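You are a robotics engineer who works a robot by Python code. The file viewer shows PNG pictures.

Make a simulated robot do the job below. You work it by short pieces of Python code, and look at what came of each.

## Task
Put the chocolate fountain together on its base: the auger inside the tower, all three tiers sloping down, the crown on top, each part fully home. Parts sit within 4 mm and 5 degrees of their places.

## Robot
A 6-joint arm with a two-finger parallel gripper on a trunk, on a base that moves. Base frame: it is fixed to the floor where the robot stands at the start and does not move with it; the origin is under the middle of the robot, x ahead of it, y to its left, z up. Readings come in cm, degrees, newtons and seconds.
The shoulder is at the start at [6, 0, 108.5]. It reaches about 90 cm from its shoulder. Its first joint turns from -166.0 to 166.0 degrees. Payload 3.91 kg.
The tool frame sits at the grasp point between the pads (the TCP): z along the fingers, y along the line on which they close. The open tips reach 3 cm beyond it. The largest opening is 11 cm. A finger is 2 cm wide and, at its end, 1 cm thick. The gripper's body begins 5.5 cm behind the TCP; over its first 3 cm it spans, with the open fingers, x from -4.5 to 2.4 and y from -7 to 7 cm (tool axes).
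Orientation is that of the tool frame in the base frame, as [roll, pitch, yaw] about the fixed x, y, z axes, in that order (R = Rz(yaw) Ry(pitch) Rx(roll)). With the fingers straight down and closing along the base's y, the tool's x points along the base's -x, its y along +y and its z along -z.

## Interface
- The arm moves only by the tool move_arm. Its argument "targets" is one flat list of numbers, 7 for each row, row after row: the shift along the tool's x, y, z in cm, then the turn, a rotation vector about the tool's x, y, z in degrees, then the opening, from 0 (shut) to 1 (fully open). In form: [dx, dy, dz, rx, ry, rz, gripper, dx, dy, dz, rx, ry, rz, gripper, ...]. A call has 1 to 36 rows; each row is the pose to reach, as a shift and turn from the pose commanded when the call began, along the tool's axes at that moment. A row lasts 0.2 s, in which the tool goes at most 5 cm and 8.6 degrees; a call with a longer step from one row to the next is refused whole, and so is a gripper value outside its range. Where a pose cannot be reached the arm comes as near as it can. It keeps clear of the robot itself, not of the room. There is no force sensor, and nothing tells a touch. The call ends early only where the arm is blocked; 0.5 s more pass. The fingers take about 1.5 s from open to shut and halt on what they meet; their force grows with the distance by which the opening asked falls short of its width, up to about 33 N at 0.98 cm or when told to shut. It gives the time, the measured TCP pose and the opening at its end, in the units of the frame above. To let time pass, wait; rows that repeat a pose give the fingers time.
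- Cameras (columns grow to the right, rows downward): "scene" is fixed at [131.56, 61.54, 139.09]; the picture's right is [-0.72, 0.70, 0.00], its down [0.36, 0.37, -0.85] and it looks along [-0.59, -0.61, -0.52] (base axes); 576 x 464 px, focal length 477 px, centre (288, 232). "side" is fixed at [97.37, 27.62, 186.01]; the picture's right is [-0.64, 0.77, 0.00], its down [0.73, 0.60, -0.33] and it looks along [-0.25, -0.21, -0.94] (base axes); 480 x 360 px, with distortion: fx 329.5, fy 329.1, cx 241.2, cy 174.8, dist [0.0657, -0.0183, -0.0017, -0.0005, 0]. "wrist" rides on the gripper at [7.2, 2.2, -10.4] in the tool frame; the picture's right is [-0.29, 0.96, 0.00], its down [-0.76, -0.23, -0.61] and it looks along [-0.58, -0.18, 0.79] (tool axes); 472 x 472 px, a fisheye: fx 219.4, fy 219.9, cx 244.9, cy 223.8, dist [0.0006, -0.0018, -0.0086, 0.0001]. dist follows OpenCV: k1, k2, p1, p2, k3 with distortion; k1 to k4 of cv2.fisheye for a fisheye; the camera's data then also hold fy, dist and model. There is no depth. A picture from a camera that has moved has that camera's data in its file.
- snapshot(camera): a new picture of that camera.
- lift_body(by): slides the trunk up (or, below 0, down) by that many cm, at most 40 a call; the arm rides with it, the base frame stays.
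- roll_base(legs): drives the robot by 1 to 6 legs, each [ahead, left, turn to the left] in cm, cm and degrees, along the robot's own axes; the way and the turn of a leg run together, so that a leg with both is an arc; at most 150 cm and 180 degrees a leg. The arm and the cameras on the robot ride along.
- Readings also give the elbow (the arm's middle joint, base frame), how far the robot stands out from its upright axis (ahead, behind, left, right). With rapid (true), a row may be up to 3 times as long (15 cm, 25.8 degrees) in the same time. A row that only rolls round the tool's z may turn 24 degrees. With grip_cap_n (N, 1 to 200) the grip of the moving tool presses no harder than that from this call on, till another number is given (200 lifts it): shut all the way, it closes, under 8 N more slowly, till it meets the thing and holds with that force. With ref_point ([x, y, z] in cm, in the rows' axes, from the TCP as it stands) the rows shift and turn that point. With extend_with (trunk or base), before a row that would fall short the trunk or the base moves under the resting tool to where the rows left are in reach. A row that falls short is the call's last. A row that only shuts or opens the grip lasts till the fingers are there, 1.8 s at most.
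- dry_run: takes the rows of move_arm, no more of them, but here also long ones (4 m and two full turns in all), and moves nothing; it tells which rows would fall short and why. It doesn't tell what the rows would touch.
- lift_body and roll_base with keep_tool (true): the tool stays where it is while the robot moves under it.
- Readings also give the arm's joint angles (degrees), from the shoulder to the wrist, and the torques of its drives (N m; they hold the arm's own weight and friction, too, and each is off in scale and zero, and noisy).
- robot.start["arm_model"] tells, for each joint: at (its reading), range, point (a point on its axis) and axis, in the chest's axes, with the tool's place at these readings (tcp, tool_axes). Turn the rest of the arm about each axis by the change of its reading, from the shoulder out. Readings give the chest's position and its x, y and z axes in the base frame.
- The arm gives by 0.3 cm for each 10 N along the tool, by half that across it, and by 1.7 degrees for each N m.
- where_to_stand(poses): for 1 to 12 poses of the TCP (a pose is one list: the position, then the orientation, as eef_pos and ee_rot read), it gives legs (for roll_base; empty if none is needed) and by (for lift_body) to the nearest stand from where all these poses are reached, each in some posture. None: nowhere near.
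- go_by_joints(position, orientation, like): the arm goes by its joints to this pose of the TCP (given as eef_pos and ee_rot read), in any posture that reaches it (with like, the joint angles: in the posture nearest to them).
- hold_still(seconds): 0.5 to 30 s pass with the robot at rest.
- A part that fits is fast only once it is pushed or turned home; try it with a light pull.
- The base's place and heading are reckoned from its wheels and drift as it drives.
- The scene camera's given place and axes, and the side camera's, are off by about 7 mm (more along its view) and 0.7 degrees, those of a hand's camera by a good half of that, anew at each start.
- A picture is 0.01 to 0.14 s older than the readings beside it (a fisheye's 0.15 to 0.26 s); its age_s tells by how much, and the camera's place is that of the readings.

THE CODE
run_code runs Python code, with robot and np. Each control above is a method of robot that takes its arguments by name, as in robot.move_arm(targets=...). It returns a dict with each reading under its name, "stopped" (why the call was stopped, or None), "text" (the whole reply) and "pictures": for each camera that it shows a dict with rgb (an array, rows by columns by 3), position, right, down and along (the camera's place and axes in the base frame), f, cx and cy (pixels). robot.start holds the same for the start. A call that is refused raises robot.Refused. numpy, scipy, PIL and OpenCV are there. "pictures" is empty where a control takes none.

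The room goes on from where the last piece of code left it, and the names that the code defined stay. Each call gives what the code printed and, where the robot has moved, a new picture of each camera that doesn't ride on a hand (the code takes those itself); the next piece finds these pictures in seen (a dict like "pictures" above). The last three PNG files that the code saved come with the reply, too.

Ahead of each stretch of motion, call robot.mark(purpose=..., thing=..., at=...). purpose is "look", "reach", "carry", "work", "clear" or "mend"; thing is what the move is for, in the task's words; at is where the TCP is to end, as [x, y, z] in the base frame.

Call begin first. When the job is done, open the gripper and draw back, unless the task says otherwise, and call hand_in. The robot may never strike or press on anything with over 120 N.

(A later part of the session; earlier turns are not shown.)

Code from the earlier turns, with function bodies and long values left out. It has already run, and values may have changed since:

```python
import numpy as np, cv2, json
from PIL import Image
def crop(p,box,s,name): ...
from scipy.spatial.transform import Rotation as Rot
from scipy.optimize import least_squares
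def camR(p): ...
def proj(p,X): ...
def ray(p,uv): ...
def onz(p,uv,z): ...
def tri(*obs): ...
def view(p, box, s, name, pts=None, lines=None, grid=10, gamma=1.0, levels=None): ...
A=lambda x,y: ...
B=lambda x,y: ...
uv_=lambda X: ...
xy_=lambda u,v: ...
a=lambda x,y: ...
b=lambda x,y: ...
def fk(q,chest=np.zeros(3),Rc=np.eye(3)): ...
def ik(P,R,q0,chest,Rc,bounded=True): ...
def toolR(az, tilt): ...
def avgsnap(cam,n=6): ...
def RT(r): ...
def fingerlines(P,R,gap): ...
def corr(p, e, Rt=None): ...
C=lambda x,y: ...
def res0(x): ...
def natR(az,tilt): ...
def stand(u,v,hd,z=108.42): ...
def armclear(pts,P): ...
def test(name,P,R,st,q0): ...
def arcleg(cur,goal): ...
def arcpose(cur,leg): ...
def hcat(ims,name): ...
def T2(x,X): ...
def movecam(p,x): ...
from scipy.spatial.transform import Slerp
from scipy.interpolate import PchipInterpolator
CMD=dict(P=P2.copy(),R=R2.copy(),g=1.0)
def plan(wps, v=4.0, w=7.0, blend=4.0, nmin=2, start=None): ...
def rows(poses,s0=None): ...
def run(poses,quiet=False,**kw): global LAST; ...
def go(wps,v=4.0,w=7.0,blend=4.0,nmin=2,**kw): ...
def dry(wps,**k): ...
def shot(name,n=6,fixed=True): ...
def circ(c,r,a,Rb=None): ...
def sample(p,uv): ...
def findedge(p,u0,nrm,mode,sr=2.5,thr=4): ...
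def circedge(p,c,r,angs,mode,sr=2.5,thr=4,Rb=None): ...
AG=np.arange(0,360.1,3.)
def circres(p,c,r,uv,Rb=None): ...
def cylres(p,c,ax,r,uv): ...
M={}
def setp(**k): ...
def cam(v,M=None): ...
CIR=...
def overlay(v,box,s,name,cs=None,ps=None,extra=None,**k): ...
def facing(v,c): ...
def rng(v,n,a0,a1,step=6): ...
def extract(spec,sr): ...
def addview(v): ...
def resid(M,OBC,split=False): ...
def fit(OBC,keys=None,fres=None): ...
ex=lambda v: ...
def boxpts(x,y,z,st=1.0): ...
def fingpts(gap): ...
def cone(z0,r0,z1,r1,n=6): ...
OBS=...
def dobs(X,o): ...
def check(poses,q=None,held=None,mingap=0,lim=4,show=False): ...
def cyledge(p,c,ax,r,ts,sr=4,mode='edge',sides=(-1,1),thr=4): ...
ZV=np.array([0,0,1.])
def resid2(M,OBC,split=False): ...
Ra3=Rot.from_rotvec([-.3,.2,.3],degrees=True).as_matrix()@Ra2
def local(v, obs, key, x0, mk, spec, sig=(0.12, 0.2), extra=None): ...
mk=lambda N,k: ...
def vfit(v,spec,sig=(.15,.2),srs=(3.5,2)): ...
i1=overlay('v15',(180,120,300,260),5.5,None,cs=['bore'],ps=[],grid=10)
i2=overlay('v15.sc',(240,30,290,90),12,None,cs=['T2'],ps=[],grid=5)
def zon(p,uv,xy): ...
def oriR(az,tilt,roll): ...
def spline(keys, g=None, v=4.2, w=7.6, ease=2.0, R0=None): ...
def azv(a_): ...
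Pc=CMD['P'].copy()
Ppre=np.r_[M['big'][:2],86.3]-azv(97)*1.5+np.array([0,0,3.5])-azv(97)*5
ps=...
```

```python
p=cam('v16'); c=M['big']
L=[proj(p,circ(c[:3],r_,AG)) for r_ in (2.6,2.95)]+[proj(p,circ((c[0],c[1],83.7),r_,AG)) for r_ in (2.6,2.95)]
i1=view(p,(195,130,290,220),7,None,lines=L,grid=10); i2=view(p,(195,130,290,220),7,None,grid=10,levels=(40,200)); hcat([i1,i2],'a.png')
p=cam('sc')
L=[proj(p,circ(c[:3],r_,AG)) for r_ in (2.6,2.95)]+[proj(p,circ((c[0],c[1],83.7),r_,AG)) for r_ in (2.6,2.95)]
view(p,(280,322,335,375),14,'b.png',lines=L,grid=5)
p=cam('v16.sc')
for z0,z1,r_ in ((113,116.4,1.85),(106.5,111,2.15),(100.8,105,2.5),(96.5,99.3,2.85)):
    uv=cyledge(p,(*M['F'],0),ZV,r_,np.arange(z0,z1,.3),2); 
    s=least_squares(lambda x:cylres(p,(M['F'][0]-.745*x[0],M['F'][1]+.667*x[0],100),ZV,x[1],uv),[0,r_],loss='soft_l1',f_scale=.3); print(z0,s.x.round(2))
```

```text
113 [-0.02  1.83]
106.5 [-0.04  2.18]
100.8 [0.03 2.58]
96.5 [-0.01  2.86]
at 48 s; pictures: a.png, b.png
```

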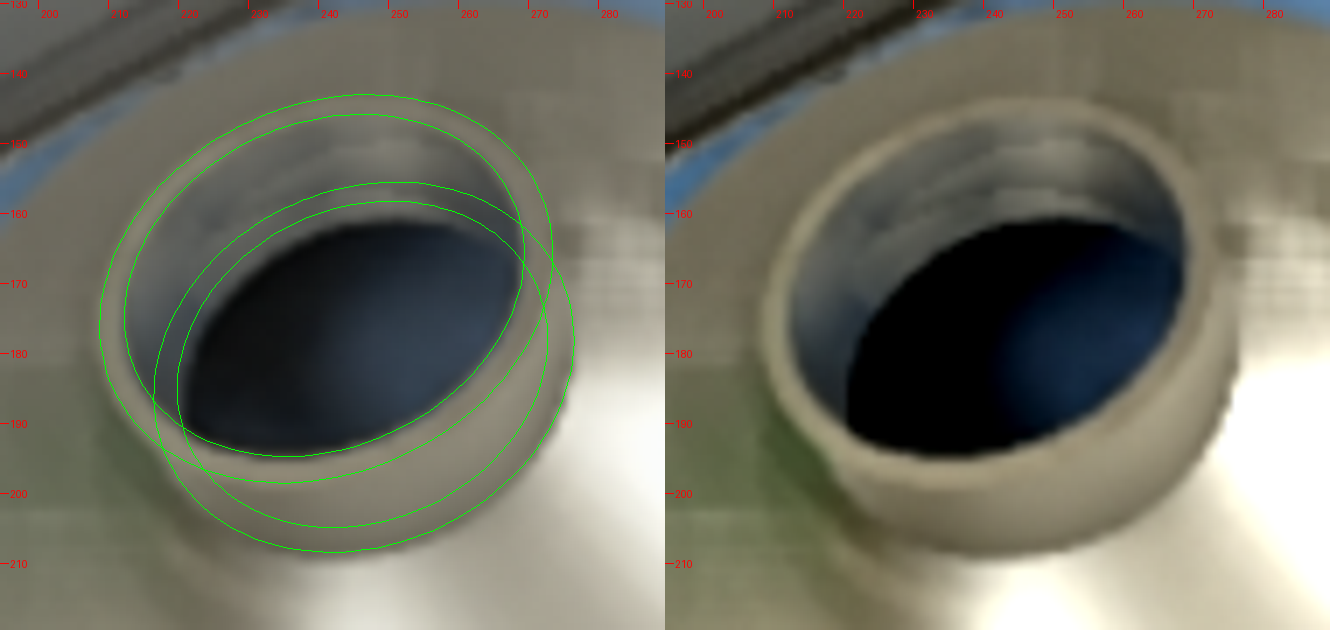

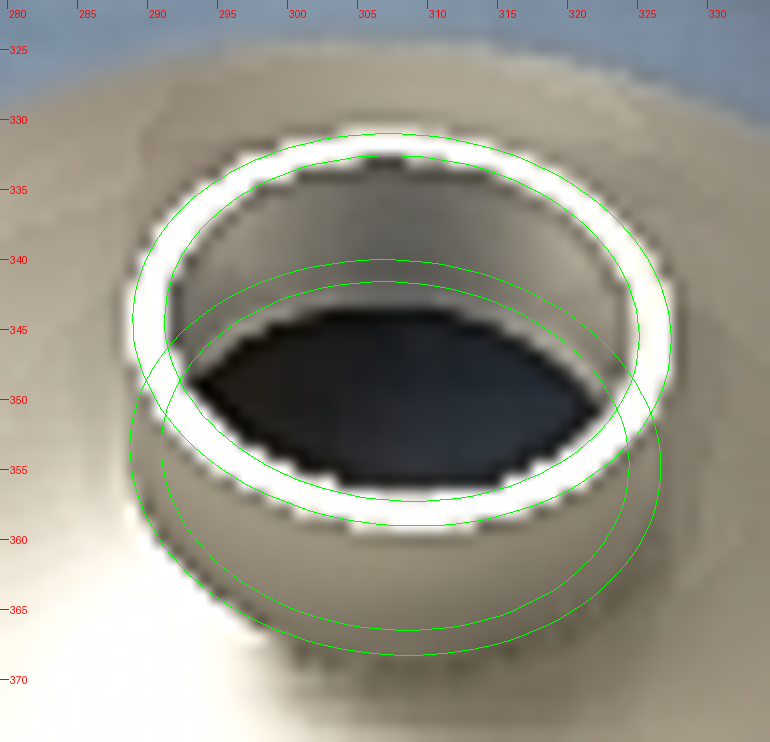

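```python
Rt=toolR(97,30)
Pg=np.r_[M['big'][:2],86.27]-azv(97)*1.5-np.array([.15,0,-.1])
ps=plan([(Pg,Rt,.68)],v=1.8); check(ps)
ps+=[(Pg,Rt,.68),(Pg,Rt,0.0)]
def safe(ps):
    t=robot.dry_run(targets=rows(ps))['text']; assert t.startswith('every row'),t
safe(ps)
robot.mark(purpose='reach',thing='large tier',at=list(map(float,Pg.round(1))))
run(ps,grip_cap_n=200)
d=shot('v17'); addview('v17')
p=cam('v17'); c=M['big']
L=[proj(p,circ(c[:3],r_,AG)) for r_ in (2.6,2.97)]+[proj(p,circ((c[0],c[1],83.3),2.6,AG))]+[proj(p,circ(*CIR['bigb'](M),AG))]
view(p,(120,110,370,290),5,'a.png',lines=L,grid=10)
overlay('v17.sc',(230,260,380,430),6,'b.png',cs=['big','bigb'],ps=[])
```

```text
6 rows, ik err 0.0 max dq 5.5 end q [30. 85. 31. 76. 21. 92.] {('fing', 'big'): (0.35, 5), ('arm', 'basin'): (2.97, 5), ('body', 'big'): (3.3, 5), ('fing', 'table'): (3.8, 5)}
t 50.9 stopped None P [88.09 26.96 86.48] dP [-0.02 -0.09  0.11] dR [-0.   0.   0.1] gap 5.67 
 q [30.5, 85.1, 0.0, 31.6, 75.9, 21.8, 92.3] tq [-0.05, -26.21, -0.65, -6.68, 0.42, -0.17, 0.09] chest [72.38, -58.15, 108.54]
at 51 s; pictures: scene, side, a.png, b.png
```

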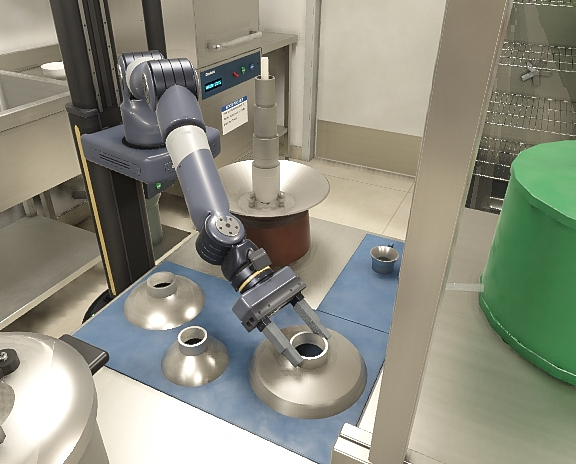

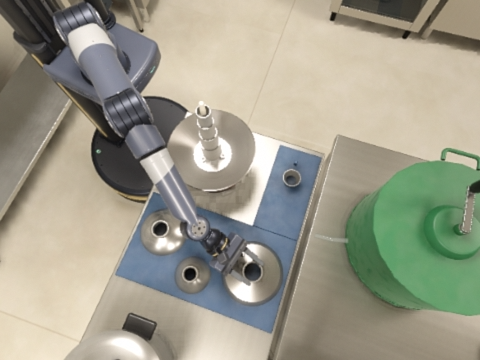

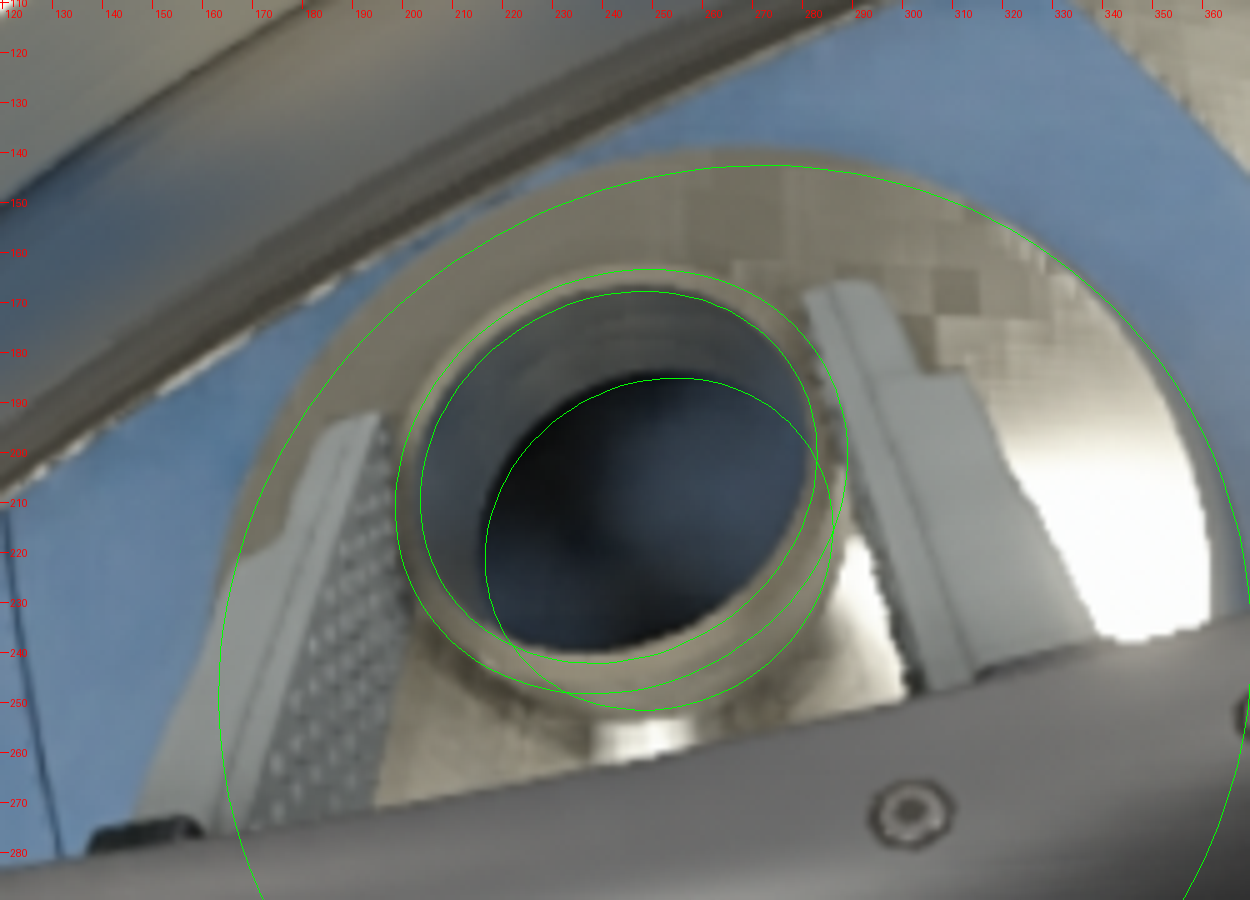

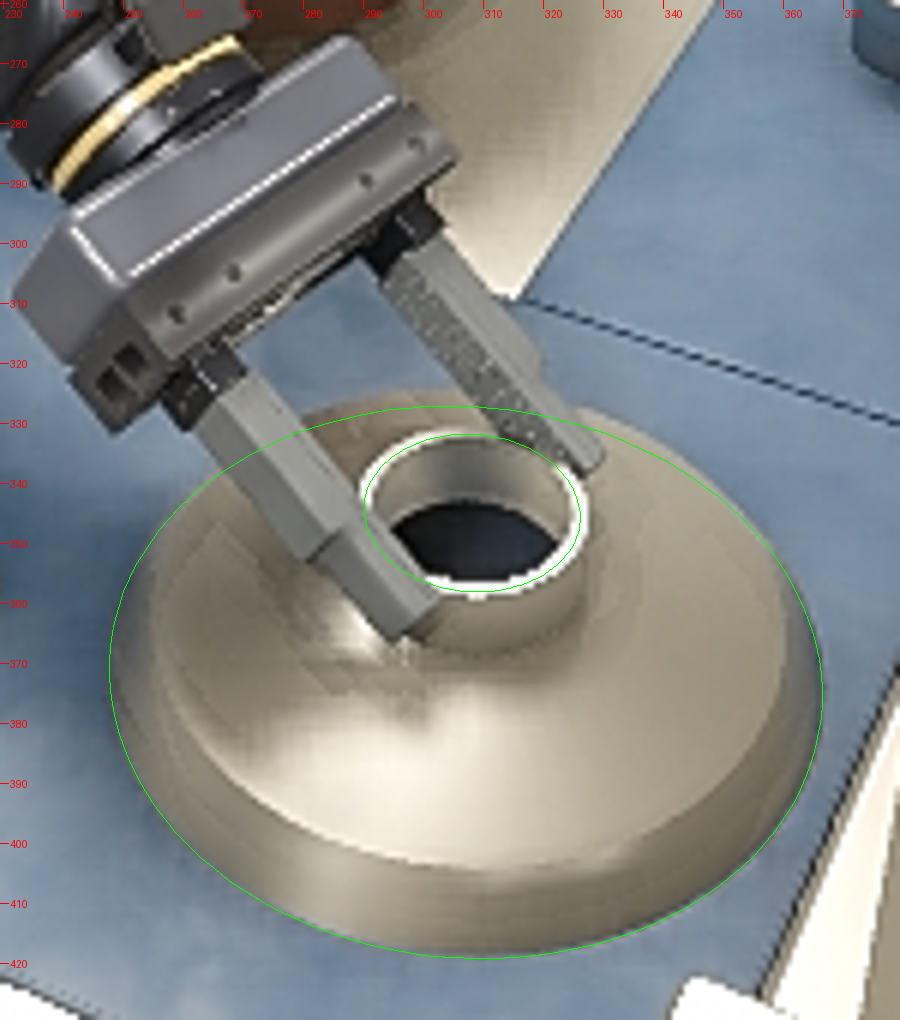

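```python
def tierpts(prof,c,P,R):
    X=[]
    for (r0,z0),(r1,z1) in zip(prof[:-1],prof[1:]):
        for t in np.linspace(0,1,5): X.append(circ((c[0],c[1],z0+(z1-z0)*t),r0+(r1-r0)*t,np.arange(0,360,15)))
    return (np.vstack(X)-P)@R
PROF={'big':[(9.45,80.35),(8.5,81.6),(2.6,83.3),(2.6,85.66)],'mid':[(7.45,80.35),(5.5,82.4),(2.26,83.3),(2.26,85.66)],'small':[(5.45,80.35),(3.8,82.3),(1.92,83.3),(1.92,85.7)]}
Pg=CMD['P'].copy(); held=tierpts(PROF['big'],M['big'],Pg,Rt); OBS.pop('big')
AZP=118
def tcp_for(zbot,s=1.55,dz=86.37-83.3): return np.r_[M['F'],zbot+dz]-azv(AZP)*s
Ph=tcp_for(117.9)
keys=[(*Pg,97,30,180,0),(*(Pg+[0,-.3,5]),97.5,30,180,0),(87,17,112,105,30,180,0),(82.5,7,127.6,112,30,180,0),(Ph[0]+1.2,Ph[1]+1.2,128.8,AZP,30,180,0),(Ph[0],Ph[1],126.5,AZP,30,180,0),(*Ph,AZP,30,180,0)]
ps=spline(keys,v=3.6); check(ps,held=held,mingap=5.7,show=True); safe(ps)
```

```text
22 rows, ik err 0.0 max dq 6.8 end q [ 27.   7. 102.  66.  40.  96.] {('arm', 'basin'): (3.57, 0), ('held', 'small'): (3.41, 0), ('held', 'table'): (1.04, 0), ('held', 'auger'): (1.74, 21), ('fing', 'auger'): (2.15, 20), ('fing', 'tower'): (1.94, 21), ('held', 'tower'): (1.1, 21)}
[[ 30.  84.  32.  75.  22.  93.]
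 [ 30.  81.  35.  72.  22.  96.]
 [ 31.  76.  38.  69.  23.  99.]
 [ 31.  71.  42.  68.  25. 100.]
 [ 32.  66.  46.  67.  27. 100.]
 [ 32.  61.  51.  67.  29. 100.]
 [ 33.  56.  54.  66.  31. 100.]
 [ 34.  51.  58.  64.  33. 101.]
 [ 35.  47.  60.  62.  36. 102.]
 [ 35.  43.  61.  60.  39. 105.]
 [ 35.  39.  62.  57.  41. 108.]
 [ 36.  35.  63.  55.  44. 111.]
 [ 36.  32.  63.  53.  47. 113.]
 [ 36.  27.  66.  52.  50. 114.]
 [ 36.  22.  71.  53.  51. 112.]
 [ 34.  18.  77.  54.  51. 111.]
 [ 33.  13.  82.  54.  50. 111.]
 [ 30.   9.  86.  54.  49. 111.]
 [ 28.   5.  92.  54.  46. 111.]
 [ 27.   5.  97.  59.  43. 105.]
 [ 27.   7. 101.  64.  40.  98.]
 [ 27.   7. 102.  66.  40.  96.]]
at 51 s; pictures: scene, side
```

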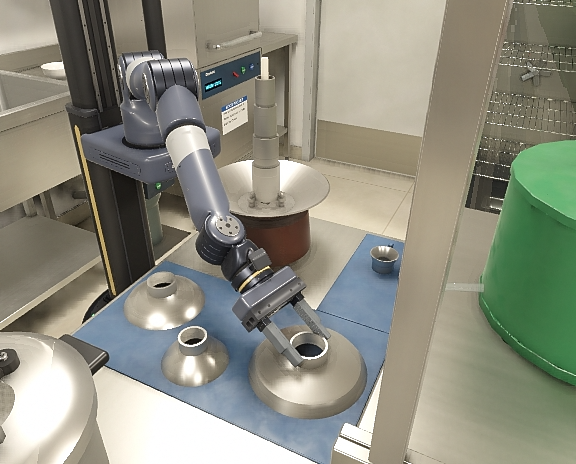

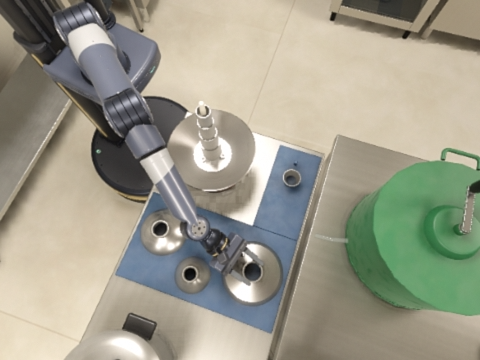

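```python
def dense(ps,n=3):
    out=[]; prev=(CMD['P'],CMD['R'],CMD['g'])
    for p_ in ps:
        sl=Slerp([0,1],Rot.from_matrix([prev[1],p_[1]]))
        for t in np.arange(1,n+1)/n: out.append((prev[0]+(p_[0]-prev[0])*t,sl(t).as_matrix(),prev[2]+(p_[2]-prev[2])*t))
        prev=p_
    return out
keys=[(*Pg,97,30,180,0),(*(Pg+[0,-.3,5]),97.5,30,180,0),(87,17,112,105,30,180,0),(82.5,7,128.3,112,30,180,0),(Ph[0]+1.2,Ph[1]+1.2,129.3,AZP,30,180,0),(Ph[0],Ph[1],127,AZP,30,180,0),(*Ph,AZP,30,180,0)]
ps=spline(keys,v=3.4,ease=2.5); check(dense(ps)[:-8],held=held,mingap=5.7); safe(ps)
robot.mark(purpose='carry',thing='large tier',at=list(map(float,Ph.round(1))))
run(ps)
d=shot('v18'); addview('v18')
p=cam('v18'); c=np.r_[M['F'],117.9+2.36]
L=[proj(p,circ(c[:3],r_,AG)) for r_ in (2.6,)]+[proj(p,circ((c[0],c[1],117.9),2.6,AG))]+[proj(p,circ(*CIR['bore'](M),AG)),proj(p,circ((*M['F'],120.45),.62,AG))]
view(p,(120,110,370,290),5,'a.png',lines=L,grid=10)
view(cam('v18.sc'),(180,0,340,220),5,'b.png')
```

```text
64 rows, ik err 0.0 max dq 2.3 end q [ 27.   5.  96.  57.  44. 108.] {('arm', 'basin'): (3.12, 0), ('held', 'small'): (3.38, 0), ('held', 'table'): (0.37, 0), ('held', 'auger'): (2.29, 52), ('fing', 'auger'): (3.58, 63)}
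t 56.7 stopped None P [ 70.85  -5.42 121.  ] dP [ 0.03 -0.3   0.03] dR [-0.18 -0.09  0.2 ] gap 5.67 
 q [27.9, 7.3, 0.0, 101.7, 65.8, 40.5, 95.6] tq [-0.23, -9.32, -0.72, -8.85, 1.12, -0.03, -0.05] chest [72.27, -58.27, 108.5]
at 57 s; pictures: scene, side, a.png, b.png
```

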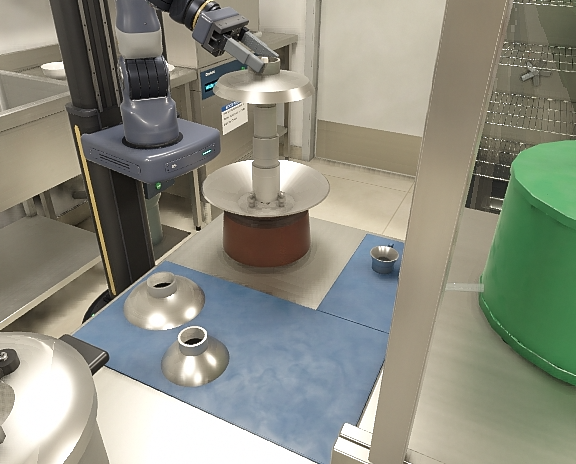

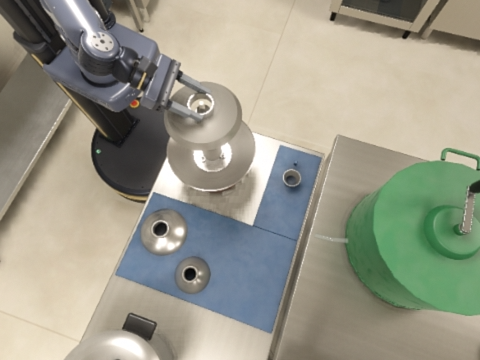

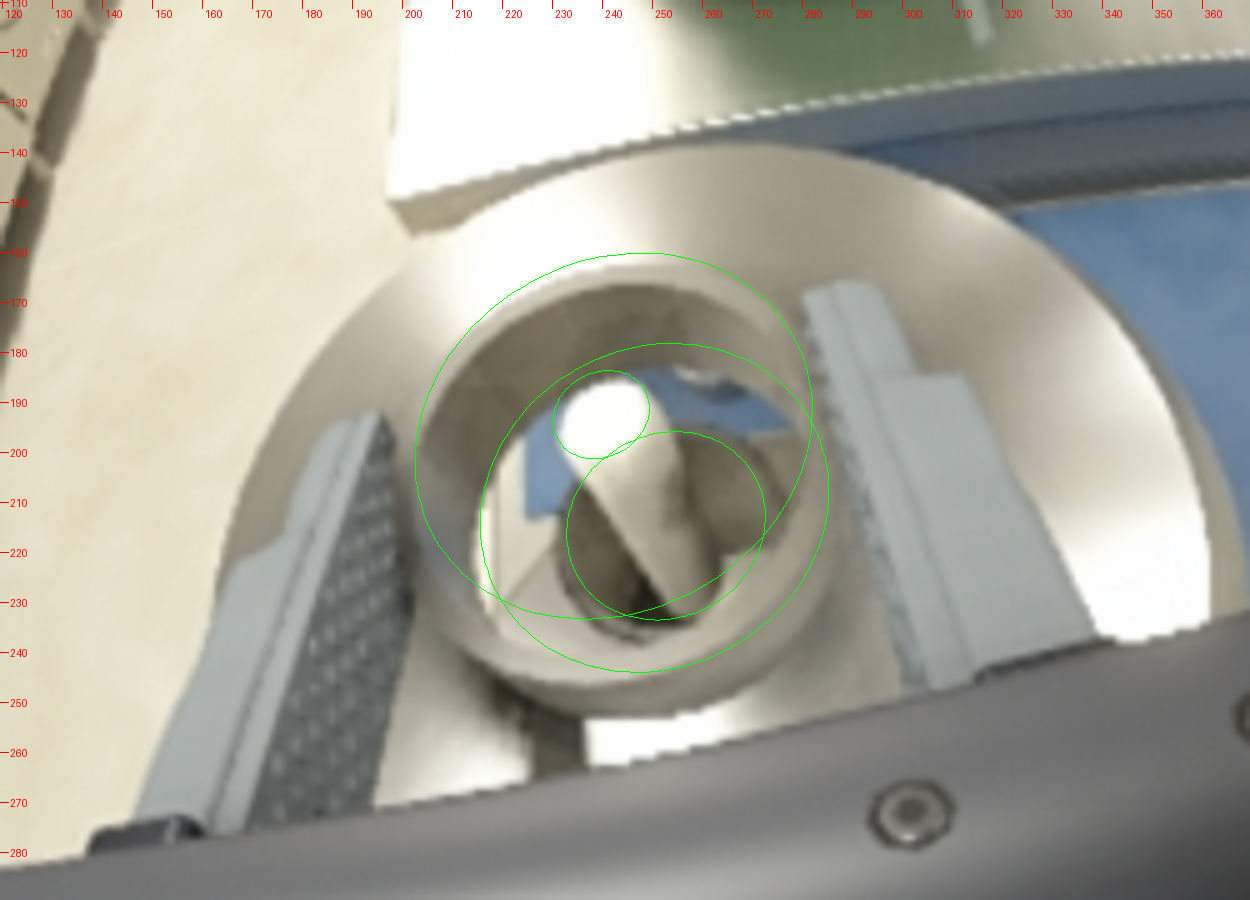

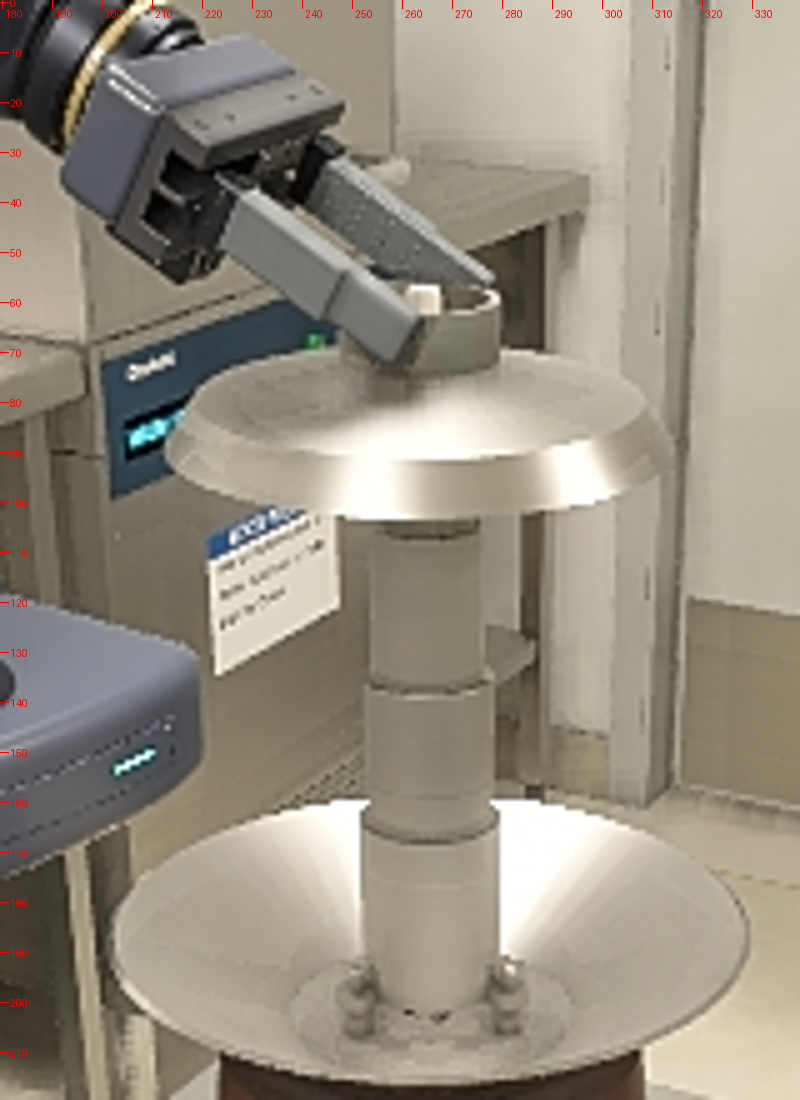

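```python
TD={'big':dict(ri=2.6,rb=9.43,h=5.3),'mid':dict(ri=2.26,rb=7.42,h=5.3),'small':dict(ri=1.92,rb=5.42,h=5.3)}
TSEC=[(112.2,116.7,1.83),(106.2,111.5,2.17),(100.3,105.6,2.51)]
def tierfit(v,n,x0,wmode='up',tower=(),useside=True,name='a.png',scr=(-100,100,5),sdr=(-150,150,8),wr=((-180,170,8),)):
    t=TD[n]; M['tp']=np.array([*x0,0,0],float); M['e_'+v]=np.zeros(6); M['tr']=np.array([t['rb'],t['ri']])
    def geo(N):
        Rb=Rot.from_rotvec([N['tp'][3],N['tp'][4],0],degrees=True).as_matrix(); c=N['tp'][:3]   # c: collar top centre
        return c,Rb,c-Rb[:,2]*t['h']
    for sr in (4,2):
        c,Rb,cb=geo(M); O=[]
        fa=facing(v,c); O.append((v,'top',np.vstack([circedge(cam(v),c,t['ri'],fa+np.arange(*a_),wmode,sr,2.5,Rb) for a_ in wr])))
        O.append((v+'.sc','bot',circedge(cam(v+'.sc'),cb,t['rb'],facing('sc',c)+np.arange(*scr),'edge',min(sr,2.5),3,Rb)))
        if useside: O.append((v+'.sd','bot',circedge(cam(v+'.sd'),cb,t['rb'],facing('sd',c)+np.arange(*sdr),'edge',min(sr,2.5),3,Rb)))
        TW=[]
        for k in tower:
            if k[0]=='c': TW.append((k,circedge(cam(v),(*M['T2'][:2],k[1]),k[2],facing(v,M['F'])+np.arange(*k[3]),k[4],sr,2.5)))
            else: TW.append((k,cyledge(cam(v),(*M['T2'][:2],0),ZV,k[2],np.arange(*k[1]),sr,thr=2)))
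        def f(N,_):
            c,Rb,cb=geo(N); r=[N['e_'+v]/np.array([.15]*3+[.2]*3),N['tp'][3:]/1.0,(N['tr']-[t['rb'],t['ri']])/.04]
            w_=lambda uv:0.4*max(1,np.sqrt(len(uv)/8))
            for vv,k,uv in O:
                if len(uv): r.append(circres(cam(vv,N),c if k=='top' else cb,N['tr'][1] if k=='top' else N['tr'][0],uv,Rb)/w_(uv))
            for k,uv in TW:
                if len(uv): r.append((circres(cam(v,N),(*M['T2'][:2],k[1]),k[2],uv) if k[0]=='c' else cylres(cam(v,N),(*M['T2'][:2],110),ZV,k[2],uv))/w_(uv))
            return np.concatenate(r)
        cost,SD=fit(None,['e_'+v,'tp','tr'],f)
    c,Rb,cb=geo(M); bot=c-Rb[:,2]*2.36
    print('cost',round(cost,1),'e',M['e_'+v].round(2),'collar top',M['tp'].round(2),SD['tp'].round(2),'r',M['tr'].round(2),'bore bottom offset',(bot[:2]-M['T2'][:2]).round(2),'z',bot[2].round(2))
    p=cam(v); L=[proj(p,circ(c,M['tr'][1],AG,Rb))]+[proj(p,circ((*M['T2'][:2],k[1]),k[2],AG)) for k in tower if k[0]=='c']
    i1=view(p,(165,90,320,275),4.5,None,lines=L,pts=np.vstack([O[0][2]]+[uv for k,uv in TW]))
    p=cam(v+'.sc'); u=proj(p,cb)[0].astype(int); i2=view(p,(u[0]-60,u[1]-55,u[0]+60,u[1]+35),5,None,lines=[proj(p,circ(cb,M['tr'][0],AG,Rb))],pts=O[1][2])
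    p=cam(v+'.sd'); u=proj(p,cb)[0].astype(int); i3=view(p,(u[0]-50,u[1]-42,u[0]+50,u[1]+42),4.5,None,lines=[proj(p,circ(cb,M['tr'][0],AG,Rb))],pts=O[2][2] if useside else None)
    o=Image.new('RGB',(i1.width+i2.width,max(i1.height,i2.height+i3.height))); o.paste(i1,(0,0)); o.paste(i2,(i1.width,0)); o.paste(i3,(i1.width,i2.height)); o.save(name)
    return bot
bot=tierfit('v18','big',(70.1,-4.05,120.2),tower=[('c',120.42,.6,(-180,170,20),'down')],sdr=(-60,150,8),wr=((110,250,6),(-50,20,6)))
```

```text
cost 21.9 e [ 0.04 -0.04  0.24  0.07 -0.02  0.01] collar top [ 7.0080e+01 -4.0000e+00  1.2011e+02 -2.3000e-01  6.0000e-02] [0.04 0.03 0.04 0.34 0.33] r [9.46 2.59] bore bottom offset [-0.01 -0.29] z 117.75
at 57 s; pictures: a.png
```

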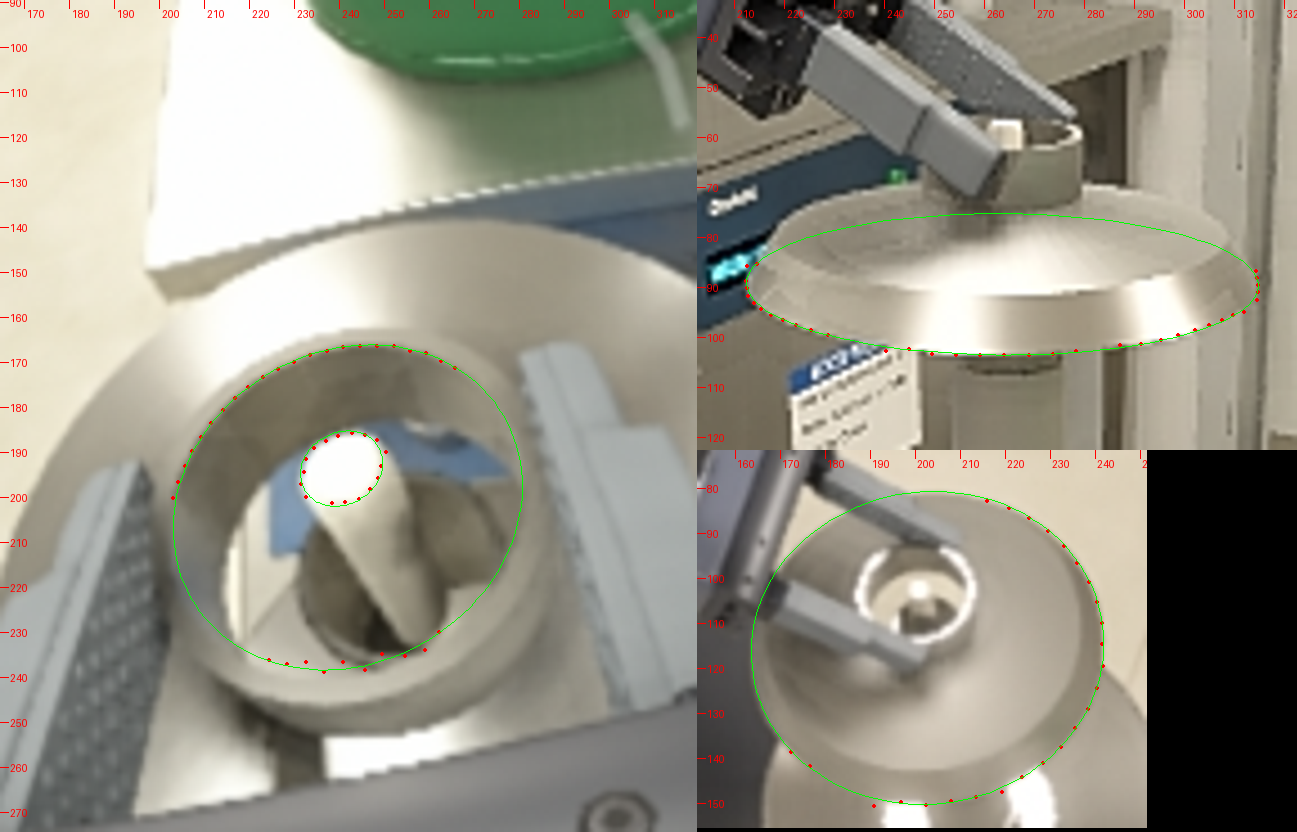

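```python
Rp=toolR(AZP,30); Pc=CMD['P']+[.01,.28,0]
ps=[(Pc+[0,0,-z],Rp,0) for z in (.3,1.1,2.5,4.3,6.2,8,9.5,10.5,11.0)]
check(ps,held=held,mingap=5.7); safe(ps)
robot.mark(purpose='carry',thing='large tier',at=list(map(float,(Pc+[0,0,-18]).round(1))))
run(ps)
d=shot('v19'); addview('v19')
view(cam('v19'),(120,20,370,290),4.4,'b.png',grid=10)
bot=tierfit('v19','big',(70.08,-3.72,109.1),tower=[('s',(112.4,116.6,.3),1.83)],sdr=(-60,150,8),wr=((-70,50,6),))
```

```text
9 rows, ik err 0.0 max dq 5.8 end q [ 27.  19. 111.  92.  36.  63.] {('fing', 'tower'): (0.52, 5), ('fing', 'auger'): (2.01, 6), ('held', 'tower'): (0.07, 4), ('held', 'auger'): (1.57, 6), ('body', 'tower'): (3.0, 6)}
t 58.8 stopped None P [ 70.81  -5.09 109.84] dP [-0.02 -0.25 -0.13] dR [-0.15 -0.14  0.11] gap 5.67 
 q [27.7, 18.9, 0.0, 110.8, 92.1, 36.2, 62.5] tq [-0.88, -12.29, -0.64, -7.03, 0.81, 0.61, 0.06] chest [72.28, -58.25, 108.5]
cost 16.2 e [-0.01  0.05 -0.13  0.02 -0.17 -0.01] collar top [ 7.0110e+01 -3.5300e+00  1.0904e+02  2.9000e-01 -5.0000e-02] [0.04 0.03 0.05 0.44 0.39] r [9.49 2.58] bore bottom offset [0.03 0.2 ] z 106.68
at 59 s; pictures: scene, side, b.png, a.png
```

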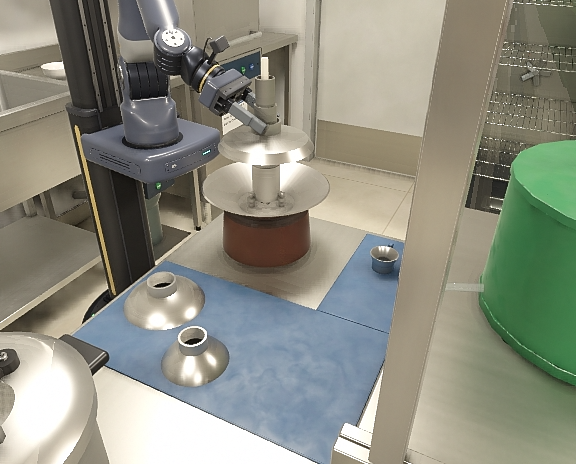

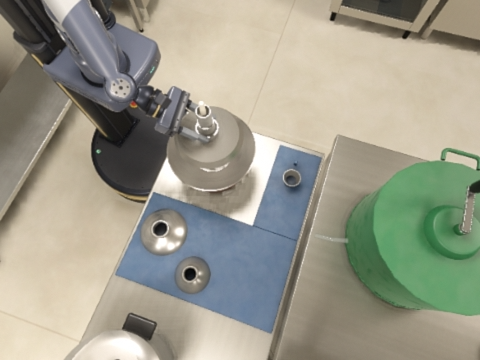

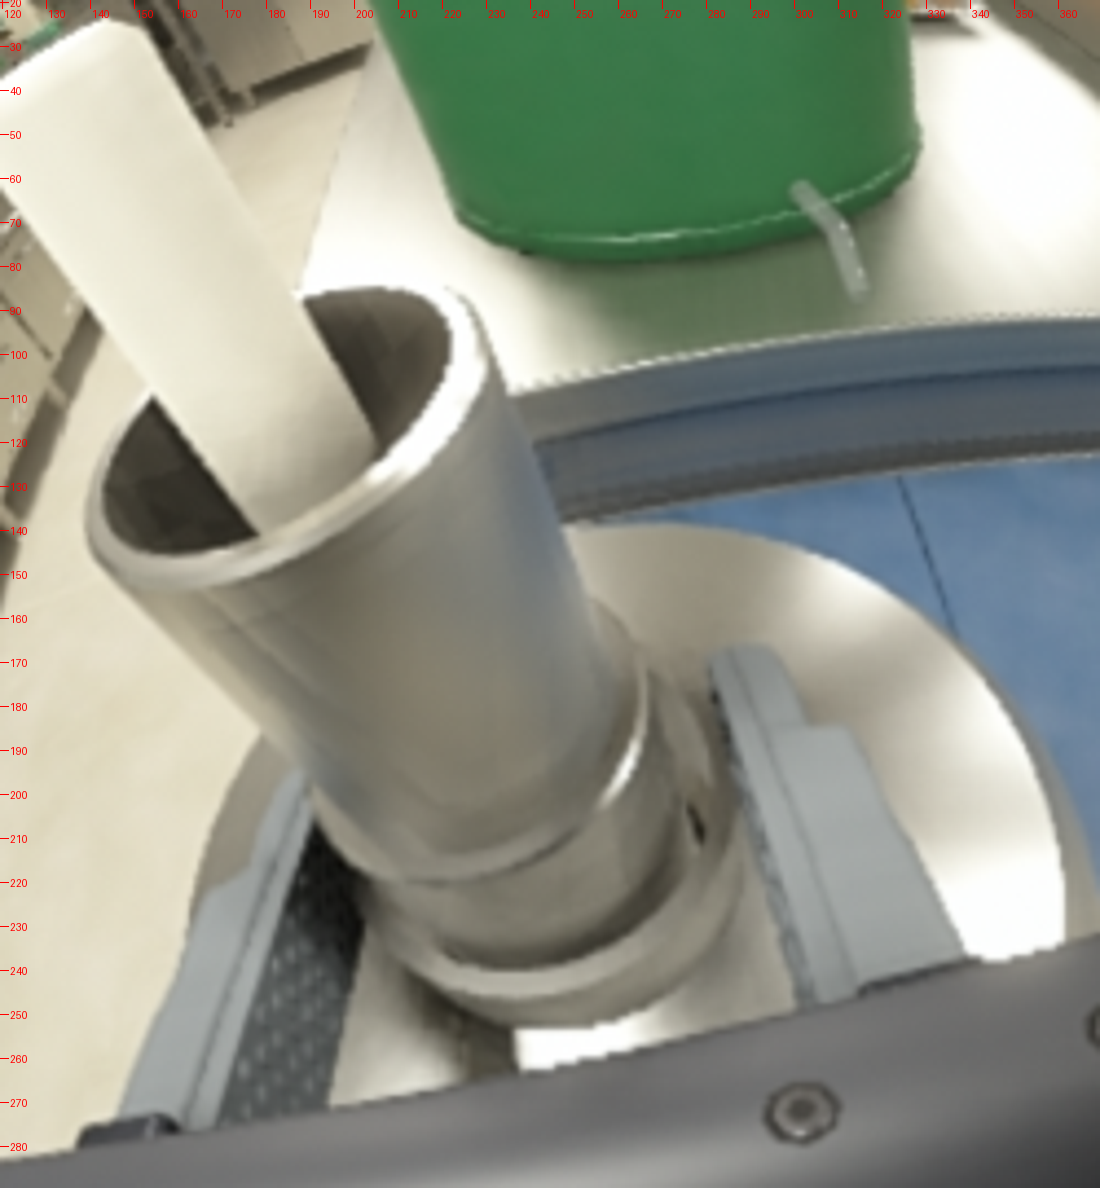

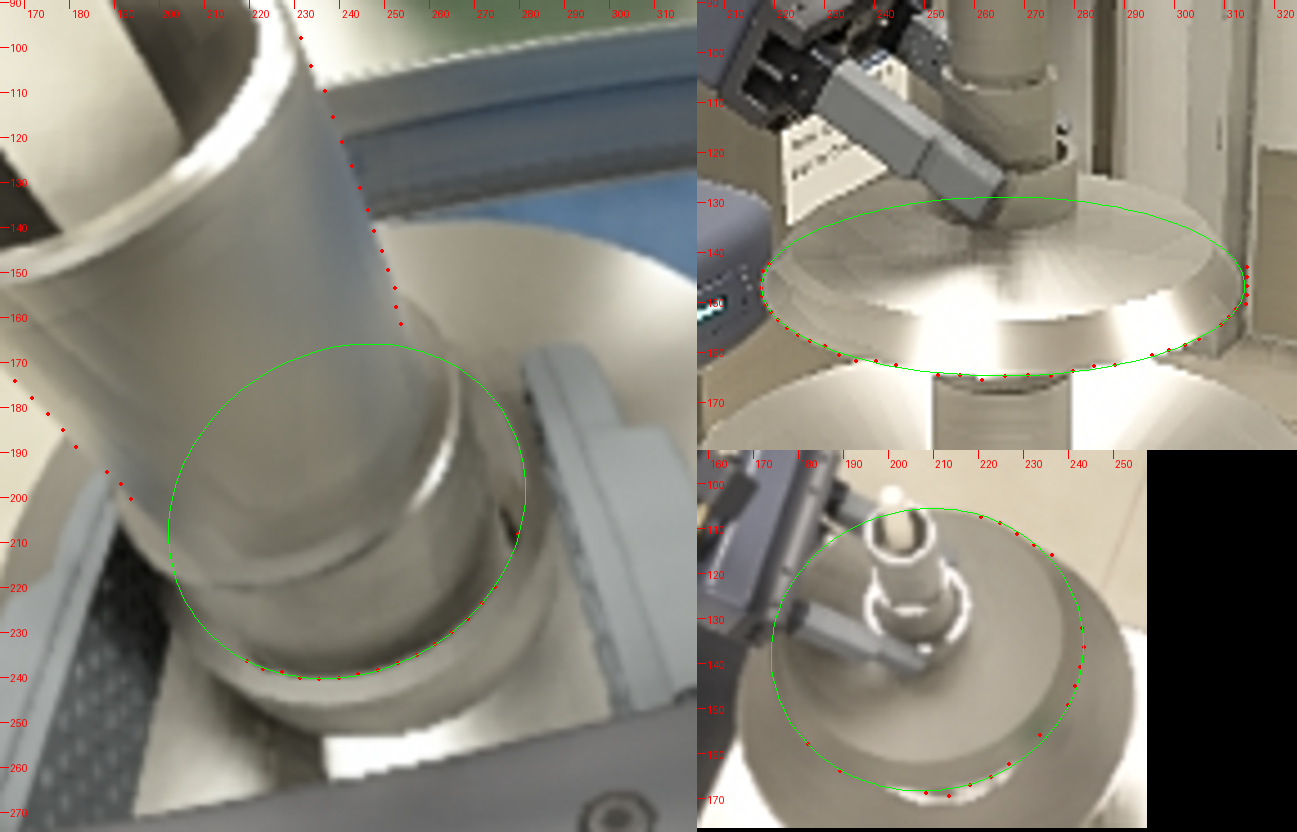

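```python
bot=tierfit('v19','big',(70.08,-3.62,109.1),tower=[('s',(112.4,116.6,.3),1.83),('c',116.89,1.58,(25,150,8),'up'),('c',116.89,1.58,(-150,-25,8),'up')],sdr=(-60,150,8),wr=((-70,50,6),))
p=cam('v19'); F2=M['T2'][:2]
L=[proj(p,circ((*F2,z),r_,AG)) for z,r_ in ((116.89,1.58),(116.75,1.83),(111.85,1.83),(111.55,2.17),(120.42,.62))]
view(p,(110,15,320,275),4.6,'b.png',lines=L)
```

```text
cost 20.2 e [ 0.02  0.03  0.17  0.05 -0.03 -0.01] collar top [ 7.0070e+01 -3.5100e+00  1.0906e+02  3.0000e-02 -1.4000e-01] [0.03 0.04 0.05 0.42 0.39] r [9.49 2.55] bore bottom offset [-0.    0.21] z 106.7
at 59 s; pictures: a.png, b.png
```

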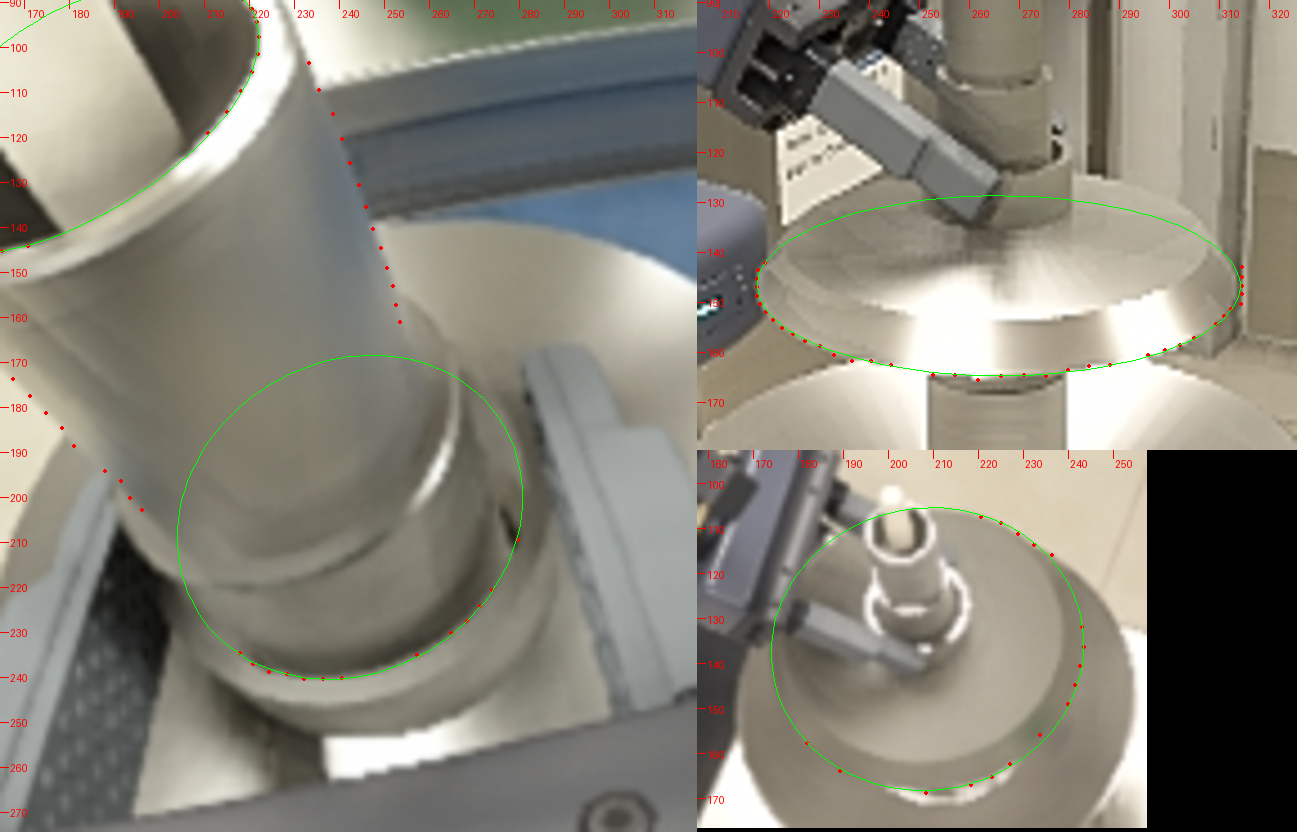

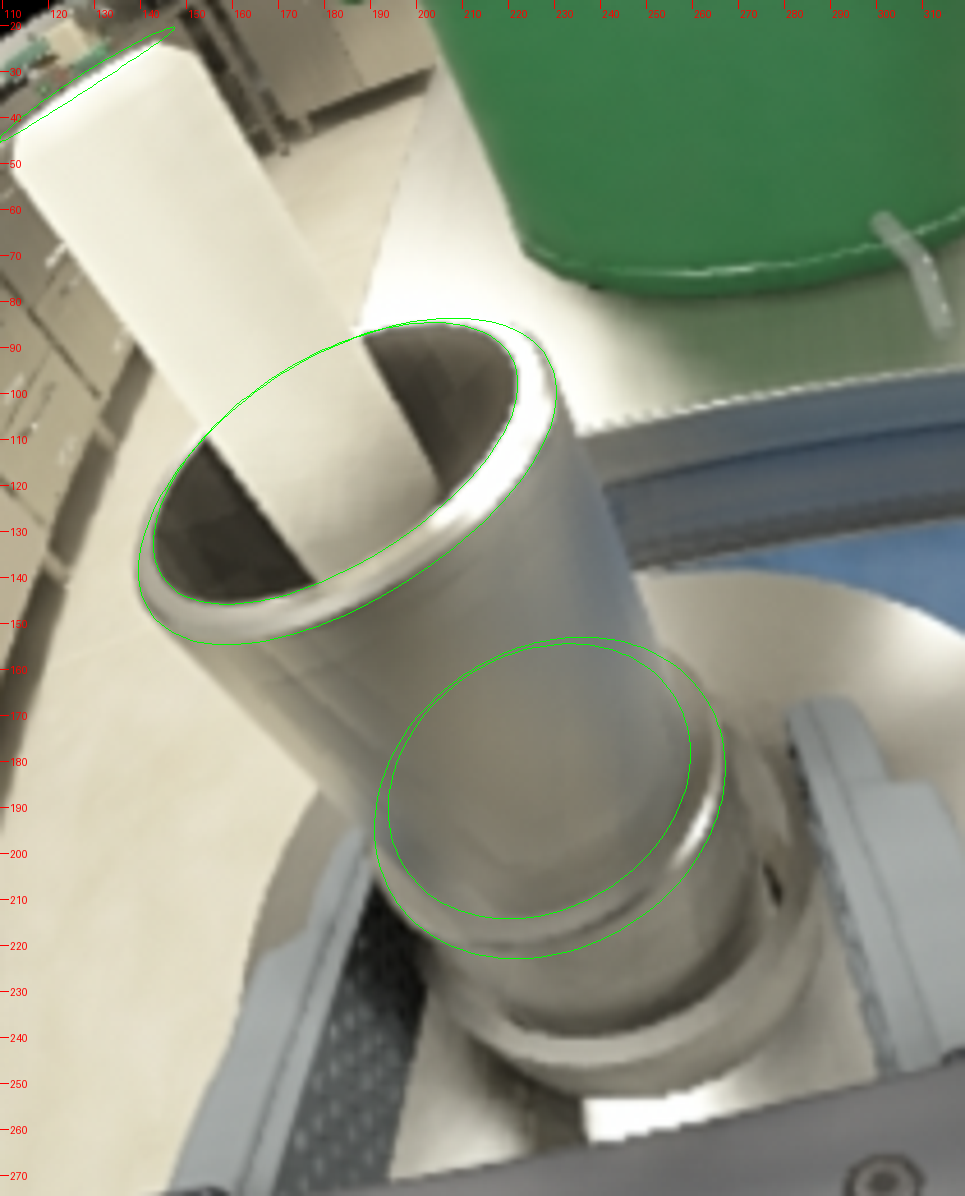

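```python
Pc=CMD['P']+[.02,-.15,0]
ps=[(Pc+[0,0,-z],Rp,0) for z in (.15,.45,.8,1.15,1.5,1.9)]
run(ps)
d=shot('v20'); addview('v20')
bot=tierfit('v20','big',(70.08,-3.72,107.2),tower=[('s',(112.4,116.6,.3),1.83),('c',116.89,1.58,(25,150,8),'up'),('c',116.89,1.58,(-150,-25,8),'up')],sdr=(-60,150,8),wr=((-50,30,6),))
```

```text
t 60.3 stopped None P [ 70.81  -5.23 108.01] dP [-0.04 -0.24 -0.06] dR [-0.14  0.04  0.37] gap 5.67 
 q [28.0, 21.4, 0.0, 112.1, 96.9, 36.8, 56.3] tq [-0.09, -12.58, -0.47, -5.93, 0.87, 0.42, -0.07] chest [72.26, -58.25, 108.5]
cost 17.7 e [-0.14 -0.12  0.1   0.23 -0.06  0.03] collar top [ 70.11  -3.71 107.18  -0.85   0.38] [0.03 0.04 0.06 0.48 0.4 ] r [9.51 2.56] bore bottom offset [ 0.01 -0.02] z 104.82
at 60 s; pictures: scene, side, a.png
```

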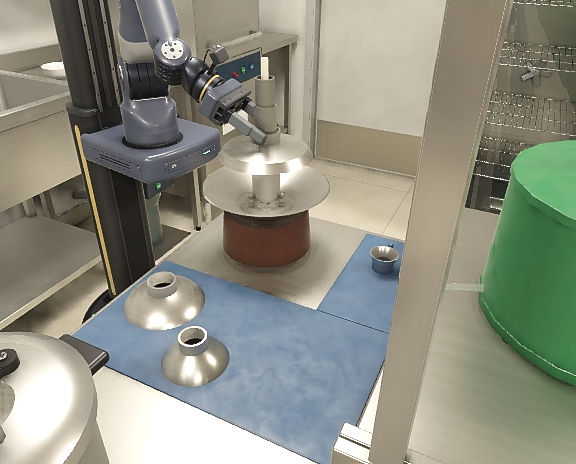

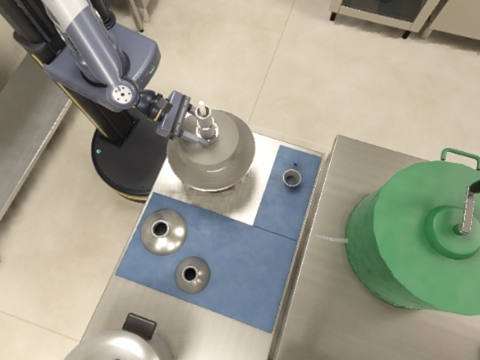

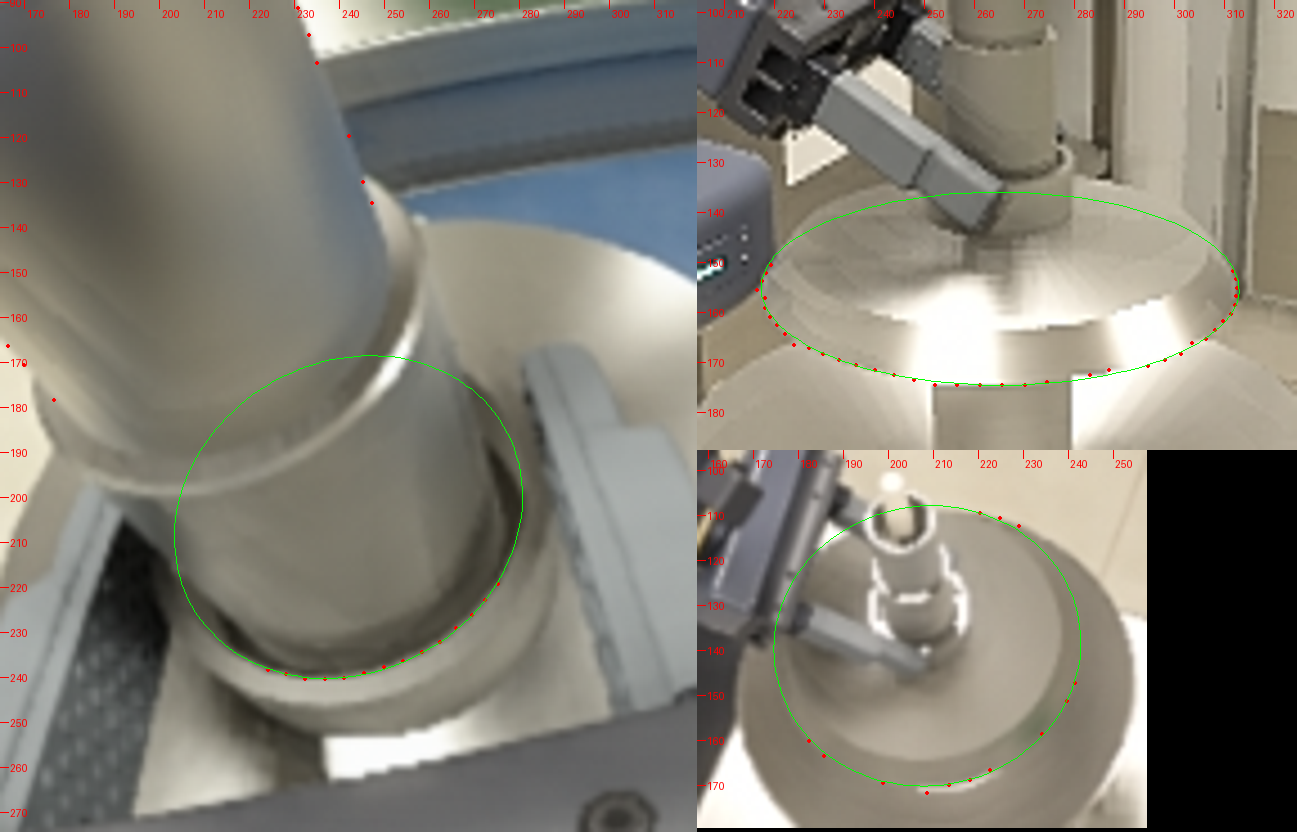

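```python
Pc=CMD['P']+[0,-.02,0]
ps=[(Pc+[0,0,-z],Rp,0) for z in (.4,1.1,2.0,2.9,3.7,4.3,4.7,5.0,5.2)]
check(ps,mingap=5.7); safe(ps)
robot.mark(purpose='work',thing='large tier',at=list(map(float,ps[-1][0].round(1))))
run(ps)
d=shot('v21'); addview('v21')
bot=tierfit('v21','big',(70.08,-3.72,102.2),tower=[('s',(106.5,111,.3),2.17)],sdr=(-60,150,8),wr=((-40,20,6),))
```

```text
9 rows, ik err 0.0 max dq 2.8 end q [ 28.  29. 114. 110.  38.  41.] {('fing', 'tower'): (0.23, 1), ('fing', 'auger'): (2.67, 0), ('body', 'tower'): (2.86, 1), ('cam', 'auger'): (3.82, 8), ('cam', 'tower'): (2.64, 5)}
t 62.3 stopped None P [ 71.02  -5.24 103.23] dP [ 0.17 -0.23  0.36] dR [0.19 0.49 0.41] gap 5.67 
 q [28.0, 28.5, 0.0, 114.0, 108.4, 39.0, 42.0] tq [-1.18, -7.75, -0.56, -1.95, -0.12, -0.52, -0.2] chest [72.28, -58.32, 108.53]
cost 9.0 e [-0.12  0.06 -0.23  0.05 -0.18  0.  ] collar top [ 7.0200e+01 -3.7100e+00  1.0241e+02  1.5000e-01 -1.0000e-01] [0.04 0.04 0.06 0.46 0.42] r [9.45 2.59] bore bottom offset [0.12 0.02] z 100.05
at 62 s; pictures: scene, side, a.png
```

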